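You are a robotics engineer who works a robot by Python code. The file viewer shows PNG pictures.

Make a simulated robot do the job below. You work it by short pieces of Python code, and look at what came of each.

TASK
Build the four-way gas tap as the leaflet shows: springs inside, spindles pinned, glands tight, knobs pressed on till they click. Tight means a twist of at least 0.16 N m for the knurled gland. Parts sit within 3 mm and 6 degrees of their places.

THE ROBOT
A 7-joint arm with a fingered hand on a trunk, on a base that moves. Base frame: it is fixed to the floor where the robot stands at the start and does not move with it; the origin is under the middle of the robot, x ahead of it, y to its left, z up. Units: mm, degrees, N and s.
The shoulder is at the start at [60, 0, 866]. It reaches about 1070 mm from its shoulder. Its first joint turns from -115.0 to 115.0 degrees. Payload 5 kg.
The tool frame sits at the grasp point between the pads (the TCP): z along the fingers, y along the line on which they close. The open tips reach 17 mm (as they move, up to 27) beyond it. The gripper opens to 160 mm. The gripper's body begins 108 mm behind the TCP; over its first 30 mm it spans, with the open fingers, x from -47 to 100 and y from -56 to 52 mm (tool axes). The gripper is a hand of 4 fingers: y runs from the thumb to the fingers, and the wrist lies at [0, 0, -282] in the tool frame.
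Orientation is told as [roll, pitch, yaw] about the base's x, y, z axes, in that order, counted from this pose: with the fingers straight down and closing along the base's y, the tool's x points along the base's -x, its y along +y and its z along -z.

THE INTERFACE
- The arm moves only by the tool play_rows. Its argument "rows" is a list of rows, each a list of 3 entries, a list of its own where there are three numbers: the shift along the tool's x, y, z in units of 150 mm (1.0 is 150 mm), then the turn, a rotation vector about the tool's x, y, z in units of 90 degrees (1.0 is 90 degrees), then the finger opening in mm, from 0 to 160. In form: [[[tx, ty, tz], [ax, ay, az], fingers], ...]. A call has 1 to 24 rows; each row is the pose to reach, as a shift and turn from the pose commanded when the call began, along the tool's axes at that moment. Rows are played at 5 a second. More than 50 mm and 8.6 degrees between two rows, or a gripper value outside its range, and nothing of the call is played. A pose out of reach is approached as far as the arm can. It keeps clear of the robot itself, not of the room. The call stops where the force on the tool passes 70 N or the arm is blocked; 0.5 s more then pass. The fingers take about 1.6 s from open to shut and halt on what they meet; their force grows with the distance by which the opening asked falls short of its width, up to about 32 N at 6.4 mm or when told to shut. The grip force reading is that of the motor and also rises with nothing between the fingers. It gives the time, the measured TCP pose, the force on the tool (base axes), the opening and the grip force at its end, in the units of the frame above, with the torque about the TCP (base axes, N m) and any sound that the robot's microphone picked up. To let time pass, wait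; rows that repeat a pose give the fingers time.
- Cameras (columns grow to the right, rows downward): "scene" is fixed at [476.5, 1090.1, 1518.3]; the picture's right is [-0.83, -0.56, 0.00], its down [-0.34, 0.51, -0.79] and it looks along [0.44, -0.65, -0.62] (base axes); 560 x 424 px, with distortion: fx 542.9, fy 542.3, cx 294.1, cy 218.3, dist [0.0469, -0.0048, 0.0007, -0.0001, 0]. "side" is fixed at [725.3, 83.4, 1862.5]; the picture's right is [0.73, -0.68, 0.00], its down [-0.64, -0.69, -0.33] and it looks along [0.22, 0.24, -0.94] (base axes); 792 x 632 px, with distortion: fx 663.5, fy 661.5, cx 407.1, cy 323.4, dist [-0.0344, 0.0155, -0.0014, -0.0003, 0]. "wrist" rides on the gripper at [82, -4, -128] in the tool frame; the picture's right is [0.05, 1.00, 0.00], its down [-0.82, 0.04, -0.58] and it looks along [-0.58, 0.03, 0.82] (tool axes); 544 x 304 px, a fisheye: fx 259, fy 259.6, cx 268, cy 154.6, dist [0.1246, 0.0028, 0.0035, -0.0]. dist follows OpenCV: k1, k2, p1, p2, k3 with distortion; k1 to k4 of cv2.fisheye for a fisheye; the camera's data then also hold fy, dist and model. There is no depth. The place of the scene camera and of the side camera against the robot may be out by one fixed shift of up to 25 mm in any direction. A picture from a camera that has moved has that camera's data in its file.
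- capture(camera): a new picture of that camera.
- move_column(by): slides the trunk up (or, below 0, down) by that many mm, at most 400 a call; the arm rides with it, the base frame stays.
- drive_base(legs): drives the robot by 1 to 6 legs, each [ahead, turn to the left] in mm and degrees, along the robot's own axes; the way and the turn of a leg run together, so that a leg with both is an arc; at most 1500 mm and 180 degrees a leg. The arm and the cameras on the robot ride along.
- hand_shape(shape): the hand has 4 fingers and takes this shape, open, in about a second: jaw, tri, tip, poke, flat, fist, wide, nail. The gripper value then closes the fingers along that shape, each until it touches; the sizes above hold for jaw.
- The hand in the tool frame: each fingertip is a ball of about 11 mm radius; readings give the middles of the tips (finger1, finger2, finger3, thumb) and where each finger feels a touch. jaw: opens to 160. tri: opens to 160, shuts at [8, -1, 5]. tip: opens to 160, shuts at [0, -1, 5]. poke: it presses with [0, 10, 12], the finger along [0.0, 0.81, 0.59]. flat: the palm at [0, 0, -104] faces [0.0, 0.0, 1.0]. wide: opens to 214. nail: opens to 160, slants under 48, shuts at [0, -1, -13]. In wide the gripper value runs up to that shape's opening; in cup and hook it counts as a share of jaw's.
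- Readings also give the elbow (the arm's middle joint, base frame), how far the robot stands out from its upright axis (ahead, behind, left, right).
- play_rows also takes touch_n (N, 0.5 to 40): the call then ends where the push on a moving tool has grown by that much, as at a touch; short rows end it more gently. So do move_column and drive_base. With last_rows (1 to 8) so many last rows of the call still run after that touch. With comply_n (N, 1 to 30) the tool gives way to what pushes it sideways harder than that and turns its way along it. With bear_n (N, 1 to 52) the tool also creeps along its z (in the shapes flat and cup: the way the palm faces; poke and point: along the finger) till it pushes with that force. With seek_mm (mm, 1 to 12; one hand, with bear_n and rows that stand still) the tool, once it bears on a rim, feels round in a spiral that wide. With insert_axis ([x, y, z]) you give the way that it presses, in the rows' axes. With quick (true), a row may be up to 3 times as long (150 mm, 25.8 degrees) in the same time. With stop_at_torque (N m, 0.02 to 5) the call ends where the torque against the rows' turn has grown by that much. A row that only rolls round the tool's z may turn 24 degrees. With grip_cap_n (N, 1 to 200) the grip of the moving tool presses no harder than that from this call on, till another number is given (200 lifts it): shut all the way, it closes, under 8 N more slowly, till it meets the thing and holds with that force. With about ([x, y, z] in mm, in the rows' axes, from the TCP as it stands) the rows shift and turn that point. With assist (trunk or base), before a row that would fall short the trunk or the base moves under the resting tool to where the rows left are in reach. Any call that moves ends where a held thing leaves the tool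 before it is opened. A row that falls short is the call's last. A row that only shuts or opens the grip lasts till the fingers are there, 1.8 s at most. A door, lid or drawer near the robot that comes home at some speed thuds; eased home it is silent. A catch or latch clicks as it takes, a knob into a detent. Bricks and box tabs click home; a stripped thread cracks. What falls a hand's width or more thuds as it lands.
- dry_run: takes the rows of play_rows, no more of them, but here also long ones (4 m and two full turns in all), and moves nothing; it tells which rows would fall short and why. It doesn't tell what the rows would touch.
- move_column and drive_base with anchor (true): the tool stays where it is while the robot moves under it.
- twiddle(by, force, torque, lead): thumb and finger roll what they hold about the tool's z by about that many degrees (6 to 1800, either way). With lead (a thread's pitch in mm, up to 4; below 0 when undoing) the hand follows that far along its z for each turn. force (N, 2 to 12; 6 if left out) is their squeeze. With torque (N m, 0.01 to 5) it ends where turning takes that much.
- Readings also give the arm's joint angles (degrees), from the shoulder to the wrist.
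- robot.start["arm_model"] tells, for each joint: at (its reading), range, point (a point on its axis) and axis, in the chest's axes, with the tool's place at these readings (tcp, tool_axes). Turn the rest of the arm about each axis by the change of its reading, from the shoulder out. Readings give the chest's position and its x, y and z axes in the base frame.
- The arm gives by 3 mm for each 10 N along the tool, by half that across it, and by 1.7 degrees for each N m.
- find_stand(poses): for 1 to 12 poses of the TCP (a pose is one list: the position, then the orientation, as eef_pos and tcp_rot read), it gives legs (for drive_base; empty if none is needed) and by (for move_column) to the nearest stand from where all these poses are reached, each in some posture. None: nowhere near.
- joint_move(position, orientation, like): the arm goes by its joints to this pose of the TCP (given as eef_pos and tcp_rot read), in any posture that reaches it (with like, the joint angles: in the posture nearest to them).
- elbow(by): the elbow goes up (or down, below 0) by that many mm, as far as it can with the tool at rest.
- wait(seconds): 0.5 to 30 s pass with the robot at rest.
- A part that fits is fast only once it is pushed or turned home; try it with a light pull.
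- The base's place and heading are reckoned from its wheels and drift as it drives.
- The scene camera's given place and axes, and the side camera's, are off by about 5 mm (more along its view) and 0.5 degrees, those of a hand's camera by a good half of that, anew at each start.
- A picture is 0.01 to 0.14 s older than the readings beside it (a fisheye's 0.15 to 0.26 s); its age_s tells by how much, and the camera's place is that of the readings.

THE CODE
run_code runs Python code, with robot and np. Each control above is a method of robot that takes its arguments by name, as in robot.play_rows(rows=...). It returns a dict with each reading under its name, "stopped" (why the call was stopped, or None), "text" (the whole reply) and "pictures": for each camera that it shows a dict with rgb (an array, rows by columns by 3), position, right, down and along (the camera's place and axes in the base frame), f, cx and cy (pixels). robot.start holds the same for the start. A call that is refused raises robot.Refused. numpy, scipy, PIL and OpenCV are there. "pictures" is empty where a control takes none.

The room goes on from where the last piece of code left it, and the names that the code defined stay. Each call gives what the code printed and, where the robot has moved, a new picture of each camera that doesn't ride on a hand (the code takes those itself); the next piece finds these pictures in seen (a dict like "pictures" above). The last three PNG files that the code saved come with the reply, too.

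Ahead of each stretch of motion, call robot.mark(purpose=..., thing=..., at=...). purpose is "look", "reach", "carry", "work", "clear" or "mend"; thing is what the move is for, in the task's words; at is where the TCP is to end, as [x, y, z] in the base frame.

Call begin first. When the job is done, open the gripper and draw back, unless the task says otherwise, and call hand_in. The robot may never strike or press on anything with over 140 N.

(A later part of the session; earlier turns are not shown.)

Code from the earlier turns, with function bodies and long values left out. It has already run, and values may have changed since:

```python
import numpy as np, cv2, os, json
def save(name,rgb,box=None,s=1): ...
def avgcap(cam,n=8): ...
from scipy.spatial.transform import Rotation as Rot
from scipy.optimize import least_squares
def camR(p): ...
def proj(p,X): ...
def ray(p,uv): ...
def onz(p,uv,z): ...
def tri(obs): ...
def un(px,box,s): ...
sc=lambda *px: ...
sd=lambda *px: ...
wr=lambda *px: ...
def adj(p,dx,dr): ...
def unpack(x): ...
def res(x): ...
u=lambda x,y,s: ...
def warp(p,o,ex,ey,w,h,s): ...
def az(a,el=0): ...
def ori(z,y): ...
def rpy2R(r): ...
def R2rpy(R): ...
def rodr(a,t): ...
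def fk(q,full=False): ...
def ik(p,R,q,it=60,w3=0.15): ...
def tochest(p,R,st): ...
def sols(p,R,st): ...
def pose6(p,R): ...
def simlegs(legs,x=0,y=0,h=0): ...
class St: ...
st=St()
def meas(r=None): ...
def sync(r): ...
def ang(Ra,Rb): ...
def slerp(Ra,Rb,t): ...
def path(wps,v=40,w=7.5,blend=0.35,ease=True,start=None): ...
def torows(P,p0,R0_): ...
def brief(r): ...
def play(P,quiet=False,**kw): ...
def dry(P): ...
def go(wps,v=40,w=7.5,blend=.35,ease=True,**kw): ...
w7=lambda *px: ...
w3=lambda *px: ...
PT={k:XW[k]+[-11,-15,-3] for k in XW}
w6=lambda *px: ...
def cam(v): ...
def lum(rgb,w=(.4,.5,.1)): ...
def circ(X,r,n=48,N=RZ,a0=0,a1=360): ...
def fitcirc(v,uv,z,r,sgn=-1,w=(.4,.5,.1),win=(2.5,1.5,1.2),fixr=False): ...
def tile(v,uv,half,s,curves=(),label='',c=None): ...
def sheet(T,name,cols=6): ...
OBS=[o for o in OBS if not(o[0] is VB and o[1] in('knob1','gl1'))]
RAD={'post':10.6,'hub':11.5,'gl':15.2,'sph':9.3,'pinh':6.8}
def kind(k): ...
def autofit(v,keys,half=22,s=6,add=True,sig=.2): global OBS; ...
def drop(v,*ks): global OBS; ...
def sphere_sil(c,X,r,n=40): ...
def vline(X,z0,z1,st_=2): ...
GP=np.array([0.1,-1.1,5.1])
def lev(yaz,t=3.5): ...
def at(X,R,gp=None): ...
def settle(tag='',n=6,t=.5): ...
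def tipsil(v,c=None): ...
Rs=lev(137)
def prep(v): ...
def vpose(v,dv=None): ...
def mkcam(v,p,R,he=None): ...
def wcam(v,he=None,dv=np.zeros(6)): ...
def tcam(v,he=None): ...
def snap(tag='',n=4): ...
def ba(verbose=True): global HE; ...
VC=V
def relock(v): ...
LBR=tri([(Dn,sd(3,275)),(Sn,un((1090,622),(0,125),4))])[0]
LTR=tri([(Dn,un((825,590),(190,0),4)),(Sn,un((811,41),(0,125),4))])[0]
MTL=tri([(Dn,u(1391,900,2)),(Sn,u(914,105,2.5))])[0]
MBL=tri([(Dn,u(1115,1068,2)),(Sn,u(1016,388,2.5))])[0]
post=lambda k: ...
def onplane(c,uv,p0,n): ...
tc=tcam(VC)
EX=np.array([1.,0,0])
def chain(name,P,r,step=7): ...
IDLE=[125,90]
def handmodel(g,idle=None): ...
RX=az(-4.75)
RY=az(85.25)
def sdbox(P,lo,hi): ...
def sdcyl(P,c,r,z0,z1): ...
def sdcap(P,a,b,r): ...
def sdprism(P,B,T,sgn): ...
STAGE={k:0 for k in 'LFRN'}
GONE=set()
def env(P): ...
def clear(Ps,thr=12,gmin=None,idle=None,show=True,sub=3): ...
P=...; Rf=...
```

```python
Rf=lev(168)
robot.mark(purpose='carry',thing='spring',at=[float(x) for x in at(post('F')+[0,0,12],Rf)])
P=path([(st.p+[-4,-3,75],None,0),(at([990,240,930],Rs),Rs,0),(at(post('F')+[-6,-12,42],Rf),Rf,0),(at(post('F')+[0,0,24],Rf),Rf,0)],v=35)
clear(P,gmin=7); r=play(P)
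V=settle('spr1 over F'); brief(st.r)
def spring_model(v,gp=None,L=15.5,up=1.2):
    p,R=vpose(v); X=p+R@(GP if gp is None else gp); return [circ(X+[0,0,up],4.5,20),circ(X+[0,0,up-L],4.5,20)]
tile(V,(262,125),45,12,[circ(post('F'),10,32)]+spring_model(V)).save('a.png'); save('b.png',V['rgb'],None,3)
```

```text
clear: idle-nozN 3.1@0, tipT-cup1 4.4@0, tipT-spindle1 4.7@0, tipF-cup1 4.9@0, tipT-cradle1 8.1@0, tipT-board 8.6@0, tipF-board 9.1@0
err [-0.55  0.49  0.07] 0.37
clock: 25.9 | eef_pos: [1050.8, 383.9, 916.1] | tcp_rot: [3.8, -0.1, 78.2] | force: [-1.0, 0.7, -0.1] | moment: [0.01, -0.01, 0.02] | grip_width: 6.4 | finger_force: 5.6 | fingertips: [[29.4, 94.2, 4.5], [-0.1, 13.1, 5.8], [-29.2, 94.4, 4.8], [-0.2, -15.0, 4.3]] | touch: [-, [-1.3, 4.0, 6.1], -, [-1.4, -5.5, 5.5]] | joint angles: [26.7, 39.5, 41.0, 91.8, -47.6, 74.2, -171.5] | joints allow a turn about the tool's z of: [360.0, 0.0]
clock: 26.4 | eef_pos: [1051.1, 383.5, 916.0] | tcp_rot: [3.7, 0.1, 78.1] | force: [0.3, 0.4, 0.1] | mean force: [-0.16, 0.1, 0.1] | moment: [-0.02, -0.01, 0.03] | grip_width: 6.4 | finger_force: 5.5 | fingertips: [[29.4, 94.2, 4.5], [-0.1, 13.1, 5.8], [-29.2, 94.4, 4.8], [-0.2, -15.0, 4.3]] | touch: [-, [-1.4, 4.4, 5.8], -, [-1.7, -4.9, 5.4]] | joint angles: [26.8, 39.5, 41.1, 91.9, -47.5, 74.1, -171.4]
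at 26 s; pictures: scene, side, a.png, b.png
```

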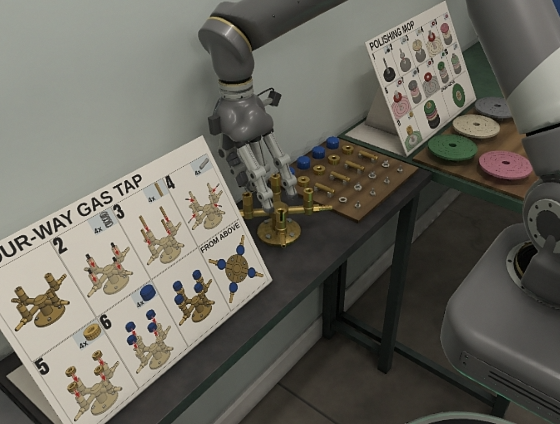

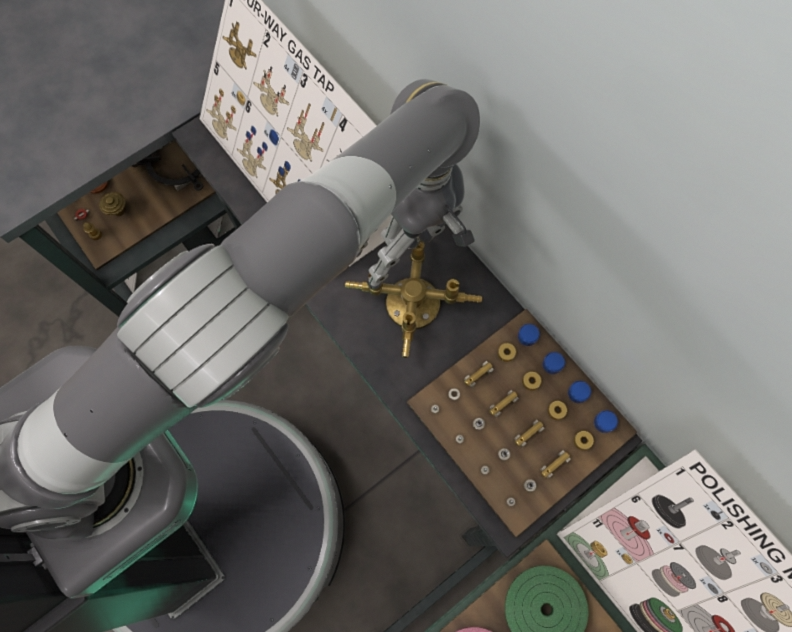

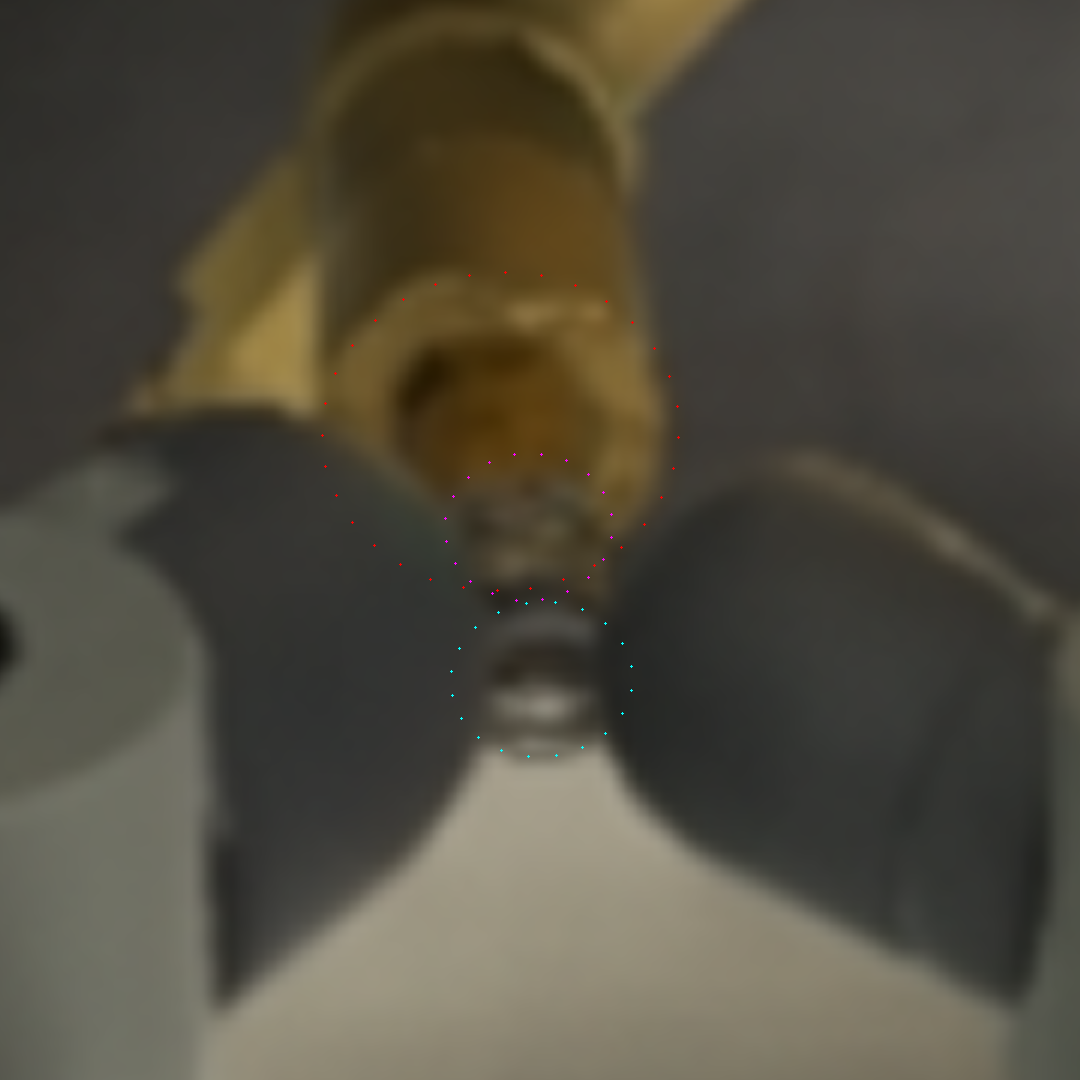

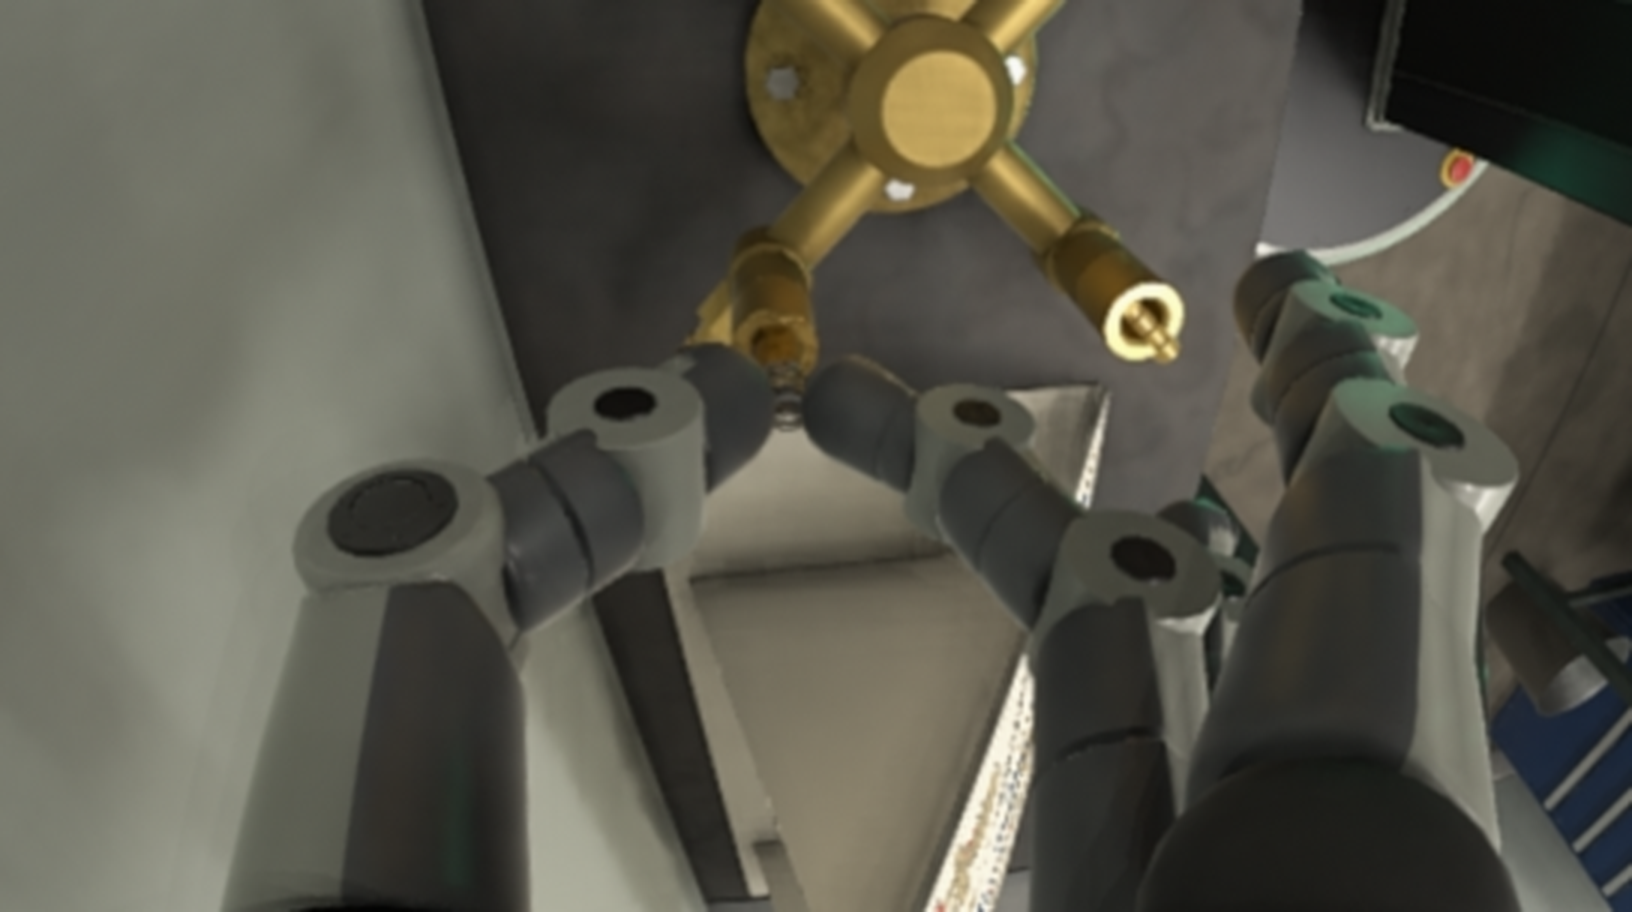

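```python
VD=V; RAD['hub']=12.3
T=autofit(VD,['postL','hub','postFar'],28,6)
drop(VD,'postFar'); sheet(T,'a.png',5); ba()
GS=np.array([-1.1,-0.5,5.4])
tile(V,(262,125),45,12,[circ(post('F'),10,32),circ(post('F')-[0,0,1],5.8,32)]+spring_model(V,GS,14,0)).save('b.png')
```

```text
spr1 over F postL [1.38 0.03 0.  ] 9.95 0.09 45
spr1 over F hub [0.84 0.28 0.  ] 13.64 0.09 48
spr1 over F postFar [ 0.52 -0.39  0.  ] 9.72 0.2 28
cost 18.851589732150615 n 111 HE [-0.87  2.36  0.09  0.07 -0.48 -0.12] +- [0.74 0.61 0.98 0.11 0.13 0.17]
bc1 [879.38 224.32 791.45] +- [0.68 0.83 1.33] []
gl1 [1055.32  171.15  803.86] +- [0.84 0.72 1.27] []
knob1 [1102.69  167.8   810.59] +- [1.08 0.89 1.53] []
pinh1 [903.61 183.92 797.13] +- [0.65 0.73 1.39] []
postFar [1052.59  383.49  886.36] +- [0.7  0.7  1.09] []
postL [965.21 390.89 886.33] +- [0.66 0.66 1.07] []
postNear [957.84 303.51 886.36] +- [0.6  0.58 1.08] []
postR [1045.19  296.14  886.36] +- [0.65 0.63 1.08] []
sph1 [943.12 180.41 796.83] +- [0.68 0.69 1.33] []
over spr1 true-cmd [ 0.41 -0.41 -0.69] [-0.1  -0.19 -0.1 ] dv [ 0.01 -0.26 -0.29 -0.04 -0.01  0.02]
pass tap c true-cmd [ 0.81 -0.71  0.15] [-0.05 -0.16 -0.11] dv [-0.15 -0.2  -0.32 -0.01  0.02 -0.05]
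spr1 near true-cmd [ 1.03 -0.98  0.1 ] [-0.05 -0.17 -0.12] dv [ 0.14  0.59  0.18  0.01  0.01 -0.03]
spr1 over F true-cmd [-1.36  0.77 -0.05] [0.01 0.22 0.13] dv [-0.32 -0.15  0.34  0.    0.    0.02]
at 26 s; pictures: a.png, b.png
```

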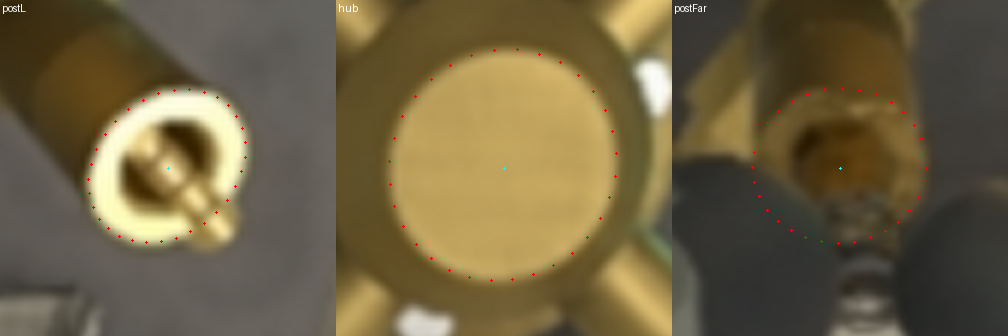

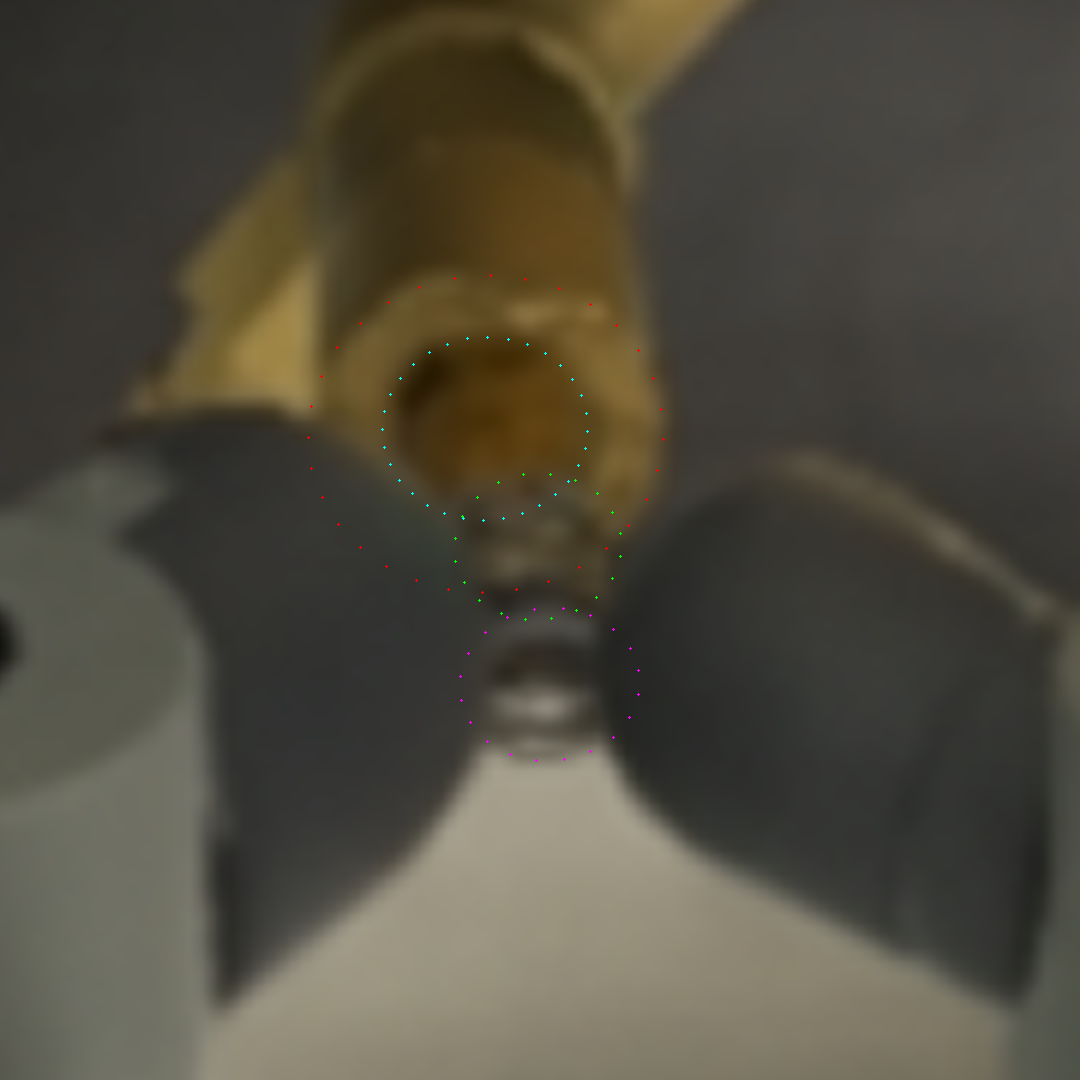

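```python
relock(VD)
X=post('F'); print('lateral',at(X+[0,0,24],Rf,GS)-st.p)
r=go([(at(X+[0,0,18],Rf,GS),Rf,0),(at(X+[0,0,10.5],Rf,GS),Rf,0)],v=4,touch_n=2)
V=settle('spr1 in F'); brief(st.r)
p,R=vpose(V); print(p+R@GS-X)
tile(V,(262,135),45,12,[circ(post('F'),10,32),circ(post('F')-[0,0,1],5.8,32)]+spring_model(V,GS,14,0)).save('a.png')
```

```text
lateral [ 2.21 -1.74 -0.2 ]
err [1.4  0.25 0.52] 0.24
clock: 27.8 | eef_pos: [1053.6, 382.7, 902.8] | tcp_rot: [3.7, 0.1, 78.1] | force: [-0.3, 0.1, 0.5] | moment: [0.0, 0.0, 0.0] | grip_width: 6.4 | finger_force: 6.3 | fingertips: [[29.4, 94.2, 4.5], [-0.1, 13.1, 5.8], [-29.2, 94.4, 4.8], [-0.2, -15.0, 4.3]] | touch: [-, [-1.2, 3.6, 6.1], -, [-1.0, -5.4, 5.5]] | joint angles: [26.5, 40.8, 40.5, 91.9, -47.9, 72.7, -170.7] | joints allow a turn about the tool's z of: [360.0, -10.0]
clock: 28.3 | eef_pos: [1053.6, 382.7, 902.9] | tcp_rot: [3.7, 0.1, 78.1] | force: [-0.3, 0.5, -0.2] | mean force: [0.06, 0.37, 0.27] | moment: [0.01, -0.01, 0.0] | grip_width: 6.4 | finger_force: 6.1 | fingertips: [[29.4, 94.2, 4.5], [-0.1, 13.1, 5.8], [-29.2, 94.4, 4.8], [-0.2, -15.0, 4.3]] | touch: [-, [-0.9, 3.7, 5.5], -, [-0.9, -4.8, 5.4]] | joint angles: [26.6, 40.8, 40.5, 91.9, -47.9, 72.7, -170.7]
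[ 1.34  0.21 10.89]
at 28 s; pictures: scene, side, a.png
```

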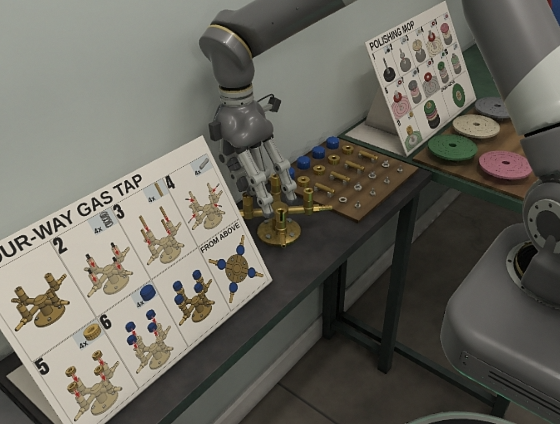

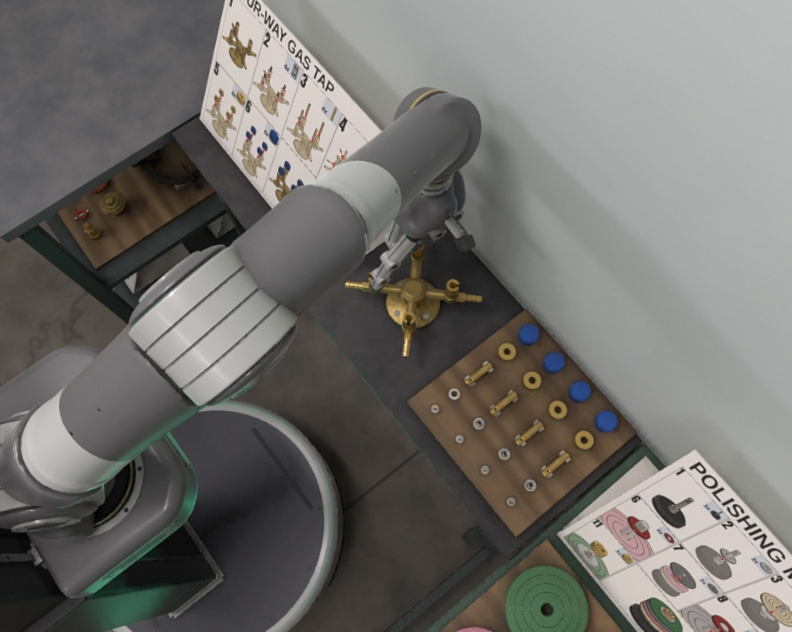

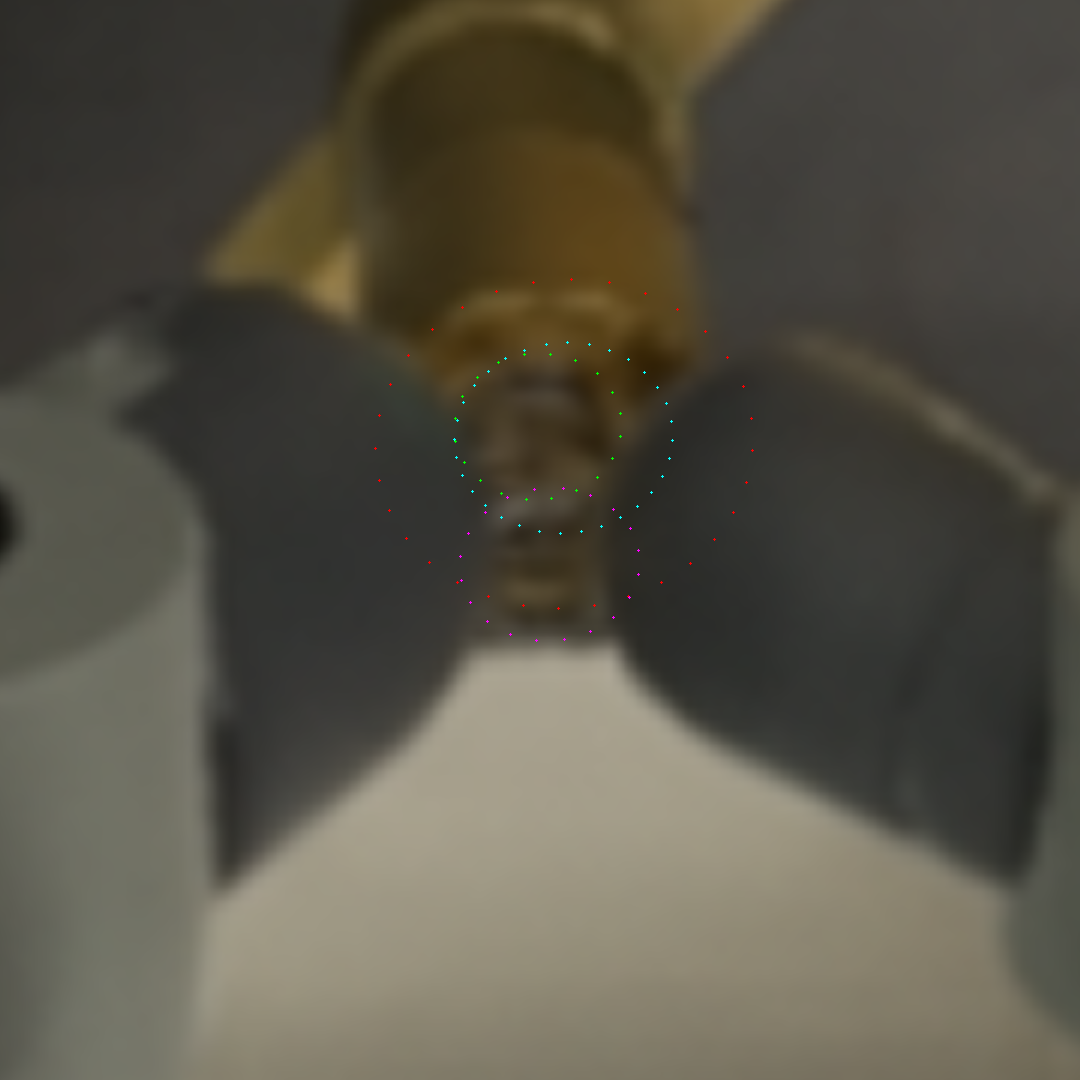

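```python
def loc(v,keys,show=None,keep=True,half=26):
    global OBS
    T=[];ob=[]
    for it in range(2):
        T=[];ob=[]
        for k in keys:
            b=kind(k); w=(.1,.3,.6) if b in('sph','pinh') else (.6,.6,-.2)
            uv=proj(cam(v),PT[k])[0]
            X,r,e,n,uv2=fitcirc(v,uv,PT[k][2],RAD[b],w=w,win=(3,1.5,1.2) if it==0 else (1.5,1.2))
            ob.append((k,uv2,r,n,e)); T.append(tile(v,uv2,half,5,[circ(X,r,32),X[None]],k))
        def res(dv):
            c=wcam(v,None,dv); return np.r_[dv/[.8,.8,.8,.1,.1,.1],np.concatenate([(proj(c,PT[k])[0]-uv)/.2 for k,uv,*_ in ob])]
        s=least_squares(res,np.zeros(6),loss='soft_l1'); v['dv']=s.x
    p,R=vpose(v); print('loc',v['tag'],'dv',s.x,'true-cmd',p-v['cmd'][0],np.degrees(Rot.from_matrix(R@v['cmd'][1].T).as_rotvec()),'res',s.fun[6:]*.2,[(k,round(r,2),int(n)) for k,uv,r,n,e in ob])
    if keep: OBS=[o for o in OBS if o[0] is not v]+[(v,k,uv,.2) for k,uv,*_ in ob]
    if show: sheet(T,show,6)
    return p,R
RAD['hub']=13.64
loc(V,['postL','hub'],'a.png')
robot.mark(purpose='clear',thing='spring',at=[float(x) for x in st.p+[0,0,25]])
r=play([(st.p,st.R,15)])
r=go([(st.p+[0,0,22],None,15)],v=15)
V=settle('after spr1'); brief(st.r)
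tile(V,(262,110),45,12,[circ(post('F'),10,32)]).save('b.png')
```

```text
loc spr1 in F dv [-1.48 -0.55  0.04  0.    0.    0.02] true-cmd [-0.12 -0.34  0.43] [-0.01  0.19  0.12] res [ 0.04 -0.03 -0.01  0.01] [('postL', np.float64(10.02), 47), ('hub', np.float64(13.69), 48)]
err [1.5  0.15 0.72] 0.24
clock: 29.6 | eef_pos: [1053.7, 382.6, 903.0] | tcp_rot: [3.7, 0.1, 78.1] | force: [0.4, 0.0, 0.3] | mean force: [-0.01, 0.19, 0.07] | moment: [-0.01, -0.04, -0.02] | grip_width: 15.8 | finger_force: 0.0 | fingertips: [[29.8, 119.7, -11.7], [0.0, 17.9, 5.8], [-30.4, 120.1, -11.0], [0.4, -19.6, 4.0]] | joint angles: [26.5, 40.8, 40.5, 91.9, -47.9, 72.7, -170.7] | joints allow a turn about the tool's z of: [360.0, -10.0]
err [ 0.6  -1.15  0.42] 0.17
clock: 30.6 | eef_pos: [1052.8, 381.3, 924.7] | tcp_rot: [3.6, -0.1, 78.1] | force: [0.9, 0.6, -0.3] | moment: [0.03, 0.02, -0.06] | grip_width: 15.6 | finger_force: 0.1 | fingertips: [[29.7, 124.4, -15.1], [0.0, 17.9, 5.8], [-30.1, 124.6, -15.7], [0.4, -19.6, 4.0]] | joint angles: [26.9, 39.1, 41.1, 91.1, -47.4, 75.2, -172.4] | joints allow a turn about the tool's z of: [360.0, 0.0]
clock: 31.1 | eef_pos: [1052.8, 381.3, 924.4] | tcp_rot: [3.7, 0.0, 78.1] | force: [-0.2, -0.2, 0.6] | mean force: [0.21, -0.16, -0.21] | moment: [-0.04, 0.01, -0.01] | grip_width: 15.6 | finger_force: 0.2 | fingertips: [[29.7, 124.4, -15.1], [0.0, 17.9, 5.8], [-30.1, 124.6, -15.7], [0.4, -19.6, 4.0]] | joint angles: [26.8, 39.1, 41.0, 91.0, -47.5, 75.3, -172.4]
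at 31 s; pictures: scene, side, a.png, b.png
```

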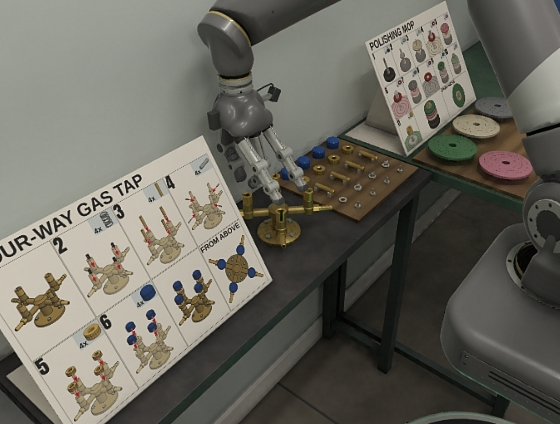

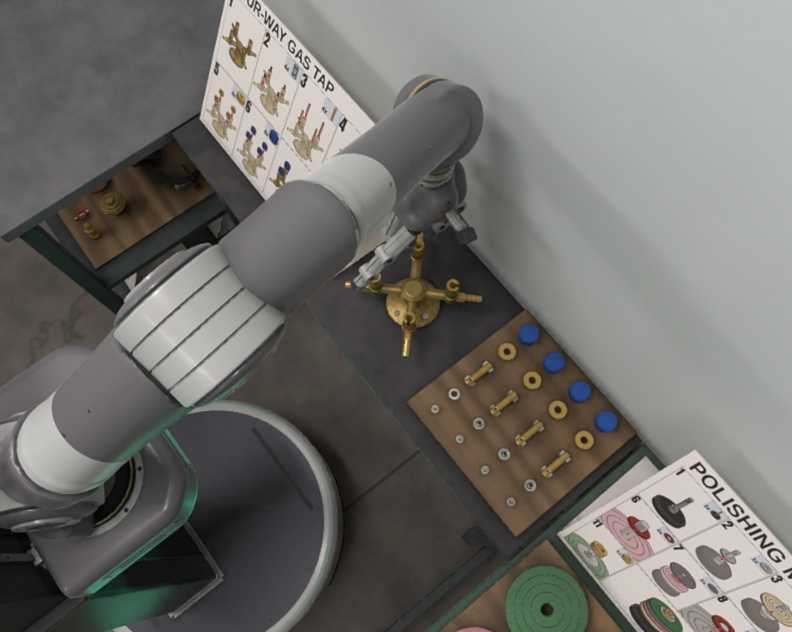

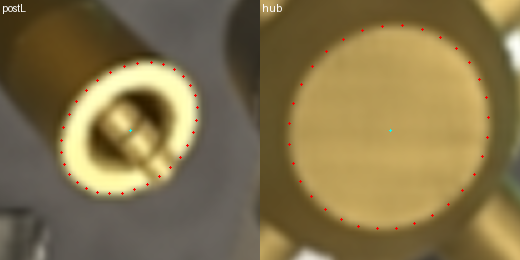

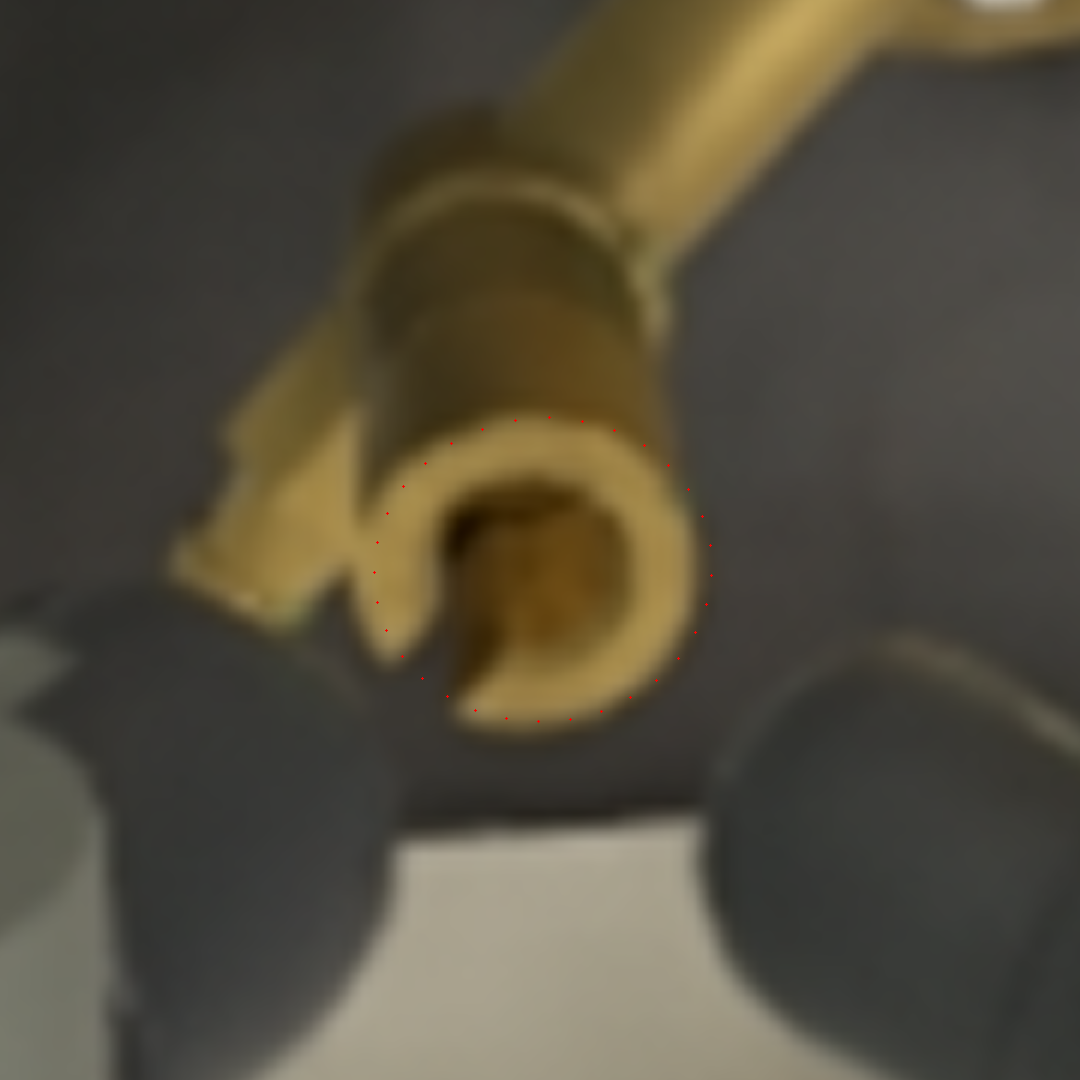

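```python
loc(V,['postL','hub','postFar']); ba()
def pick_spring(i,via):
    X=PT[f'sph{i}'].copy(); X[2]+=9.2
    robot.mark(purpose='reach',thing='spring',at=[float(x) for x in at(X,Rs)])
    P=path(via+[(at(X+[0,0,45],Rs),Rs,15),(at(X+[0,0,12],Rs),Rs,15)],v=40)
    GONE.add(f'spring{i}'); o=clear(P,idle=[125],thr=8)
    assert not o or o[0][1][0]>2
    r=play(P)
    V=settle(f'spr{i} near'); return V
V=pick_spring(2,[(at([1010,300,930],lev(150)),lev(150),15),(at([955,160,900],Rs),Rs,15)])
p,R=loc(V,['sph2','sph3','pinh2','gl3'],'a.png')
tile(V,(262,125),55,10,[circ(PT['sph2'],9.1,32),circ(PT['sph2']+[0,0,10],4.5,20)]+tipsil(V)).save('b.png')
```

```text
loc after spr1 dv [-0.99  0.34 -0.7   0.01 -0.02  0.04] true-cmd [ 0.09 -0.37  0.09] [0.07 0.19 0.12] res [-0.03 -0.07 -0.05  0.02  0.11  0.04] [('postL', np.float64(10.05), 45), ('hub', np.float64(13.74), 48), ('postFar', np.float64(10.07), 44)]
cost 21.73557220435344 n 121 HE [-0.85  2.55  0.35  0.07 -0.55 -0.03] +- [0.71 0.6  0.97 0.11 0.12 0.15]
bc1 [879.57 224.67 790.97] +- [0.65 0.81 1.3 ] []
gl1 [1055.75  171.13  803.36] +- [0.81 0.74 1.23] []
knob1 [1103.19  167.68  810.14] +- [1.05 0.9  1.49] []
pinh1 [903.76 184.17 796.64] +- [0.63 0.73 1.36] []
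postFar [1053.31  383.78  886.18] +- [0.56 0.65 1.04] []
postL [965.73 391.38 886.15] +- [0.54 0.59 1.02] []
postNear [958.17 303.8  886.18] +- [0.54 0.55 1.03] []
postR [1045.71  296.24  886.18] +- [0.57 0.61 1.03] []
sph1 [943.32 180.6  796.36] +- [0.66 0.7  1.3 ] []
over spr1 true-cmd [ 0.42 -0.5  -0.69] [-0.1  -0.19 -0.1 ] dv [ 0.02 -0.35 -0.29 -0.04 -0.01  0.01]
pass tap c true-cmd [ 0.96 -0.66  0.32] [-0.05 -0.16 -0.12] dv [-0.01 -0.15 -0.14 -0.01  0.02 -0.06]
spr1 near true-cmd [ 1.08 -1.06  0.05] [-0.05 -0.17 -0.12] dv [ 0.19  0.51  0.13  0.01  0.01 -0.03]
spr1 over F true-cmd [-0.82  0.86  0.03] [0.01 0.21 0.12] dv [ 0.22 -0.06  0.42  0.    0.    0.01]
spr1 in F true-cmd [ 0.47 -0.25  0.53] [-0.02  0.19  0.11] dv [-0.88 -0.46  0.14 -0.    0.01  0.01]
after spr1 true-cmd [ 0.79 -0.44  0.47] [0.07 0.2  0.1 ] dv [-0.29  0.27 -0.32  0.01 -0.01  0.01]
clear: tipT-spindle2 6.2@10
err [ 1.22  1.18 -1.62] 0.42
clock: 33.8 | eef_pos: [938.7, 120.8, 821.1] | tcp_rot: [3.4, -0.1, 47.4] | force: [-0.3, -0.2, -0.4] | moment: [0.02, -0.02, 0.0] | grip_width: 15.7 | finger_force: 0.1 | fingertips: [[29.9, 125.7, -15.9], [0.0, 17.9, 5.8], [-30.1, 124.6, -15.7], [0.4, -19.6, 4.0]] | joint angles: [51.5, 41.3, 31.1, 101.3, -41.0, 56.4, -164.6] | joints allow a turn about the tool's z of: [360.0, -20.0]
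loc spr2 near dv [-0.26 -0.28 -0.15  0.01  0.03 -0.08] true-cmd [ 1.12  0.53 -0.83] [ 0.1  -0.22  0.22] res [ 0.38  0.04 -0.06  0.08 -0.06 -0.01 -0.07 -0.2 ] [('sph2', np.float64(9.1), 45), ('sph3', np.float64(9.08), 48), ('pinh2', np.float64(6.38), 48), ('gl3', np.float64(14.44), 48)]
at 34 s; pictures: scene, side, a.png, b.png
```

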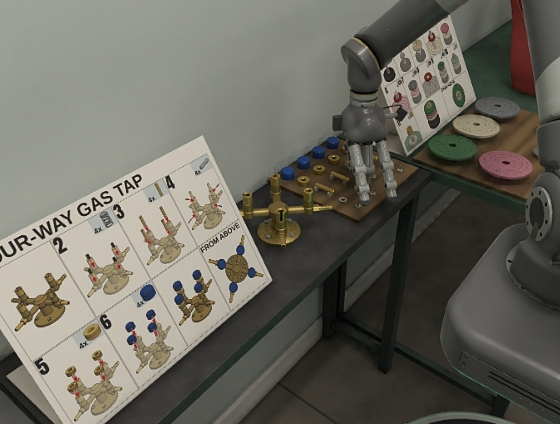

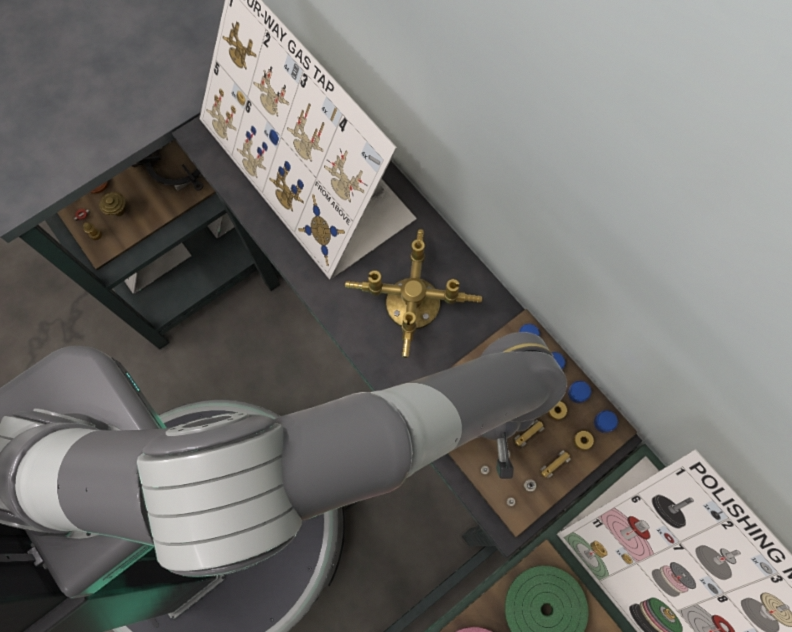

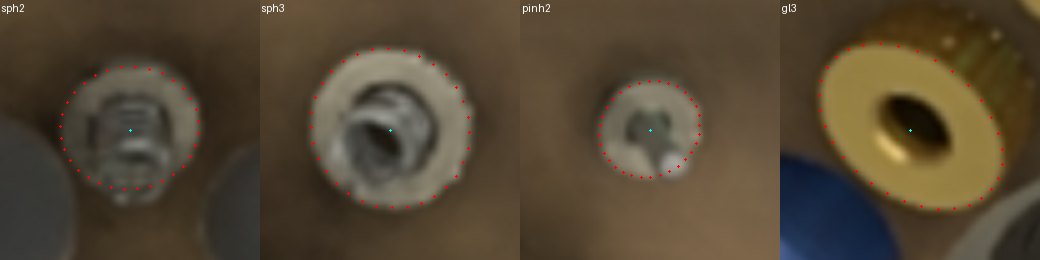

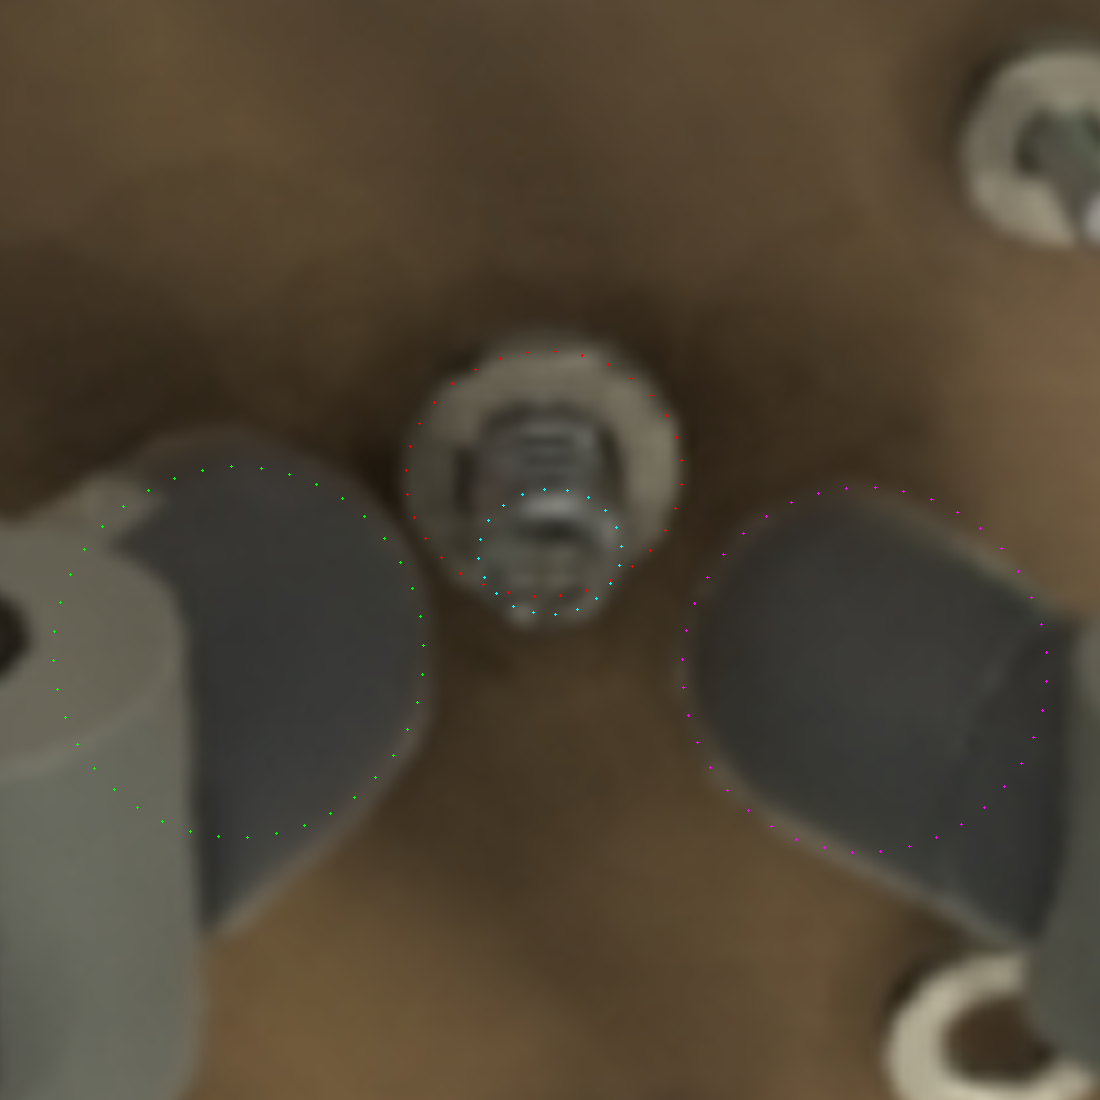

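```python
def touchmid(r):
    t=r.get('touch')
    return t
def grab_spring(i,V):
    relock(V); X=PT[f'sph{i}'].copy(); X[2]+=9.3
    go([(at(X,Rs),Rs,15)],v=6,quiet=True)
    r=play([(st.p,st.R,0)],grip_cap_n=6)
    assert 5<r['grip_width']<9.5, 'grip'
    return r
def carry_spring(k,y,via):
    R=lev(y); X=post(k)
    robot.mark(purpose='carry',thing='spring',at=[float(x) for x in at(X+[0,0,11],R)])
    P=path([(st.p+[0,0,50],None,0)]+via+[(at(X+[0,-6,42],R),R,0),(at(X+[0,0,22],R,GS),R,0)],v=38)
    o=clear(P[1:],gmin=7,thr=8); assert not o or o[0][1][0]>2
    r=play(P); V=settle('spr over '+k); brief(st.r); return V
r=grab_spring(2,V); print(r.get('touch'))
V=carry_spring('L',137,[(at([945,215,925],Rs),Rs,0)])
save('b.png',V['rgb'],None,3)
tile(V,(262,125),45,12,[circ(post('L'),10,32),circ(post('L')-[0,0,1],5.8,32)]+spring_model(V,GS,14,0)).save('a.png')
```

```text
err [ 1.82 -0.82 -0.62] 0.35
clock: 36.6 | eef_pos: [939.3, 118.8, 810.2] | tcp_rot: [3.3, -0.2, 46.8] | force: [0.4, 0.0, -0.2] | mean force: [0.07, -0.19, 0.23] | moment: [0.03, -0.02, 0.02] | grip_width: 7.5 | finger_force: 5.7 | fingertips: [[29.8, 112.9, -4.2], [-0.5, 13.6, 6.0], [-30.3, 113.4, -4.9], [-0.7, -14.7, 4.6]] | touch: [-, [-0.4, 5.7, 4.9], -, [-1.2, -3.9, 4.0]] | joint angles: [51.2, 42.3, 30.5, 101.4, -41.2, 55.0, -163.4] | joints allow a turn about the tool's z of: [360.0, -20.0]
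[None, [-0.4, 5.7, 4.9], None, [-1.2, -3.9, 4.0]]
clear: 
err [0.05 0.21 0.32] 0.47
clock: 39.3 | eef_pos: [964.9, 390.9, 913.9] | tcp_rot: [3.7, 0.3, 46.7] | force: [0.3, -0.3, 0.3] | moment: [-0.02, -0.03, 0.0] | grip_width: 6.8 | finger_force: 6.8 | fingertips: [[30.4, 98.3, 4.2], [-0.5, 13.6, 6.0], [-30.3, 97.7, 3.9], [0.9, -13.7, 4.2]] | touch: [-, [-1.1, 5.2, 4.6], -, [-0.5, -4.9, 4.2]] | joint angles: [31.6, 27.4, 40.3, 110.0, -35.5, 61.9, -139.9] | joints allow a turn about the tool's z of: [360.0, -50.0]
clock: 39.8 | eef_pos: [965.3, 390.8, 913.7] | tcp_rot: [3.7, 0.3, 46.7] | force: [0.1, 0.7, 0.3] | mean force: [-0.12, -0.23, -0.01] | moment: [0.01, -0.01, 0.02] | grip_width: 6.8 | finger_force: 5.9 | fingertips: [[30.4, 98.3, 4.2], [-0.5, 13.6, 6.0], [-30.3, 97.7, 3.9], [0.9, -13.7, 4.2]] | touch: [-, [-0.6, 5.0, 5.0], -, [-1.5, -3.9, 5.6]] | joint angles: [31.7, 27.4, 40.3, 110.0, -35.4, 61.9, -140.0]
at 40 s; pictures: scene, side, b.png, a.png
```

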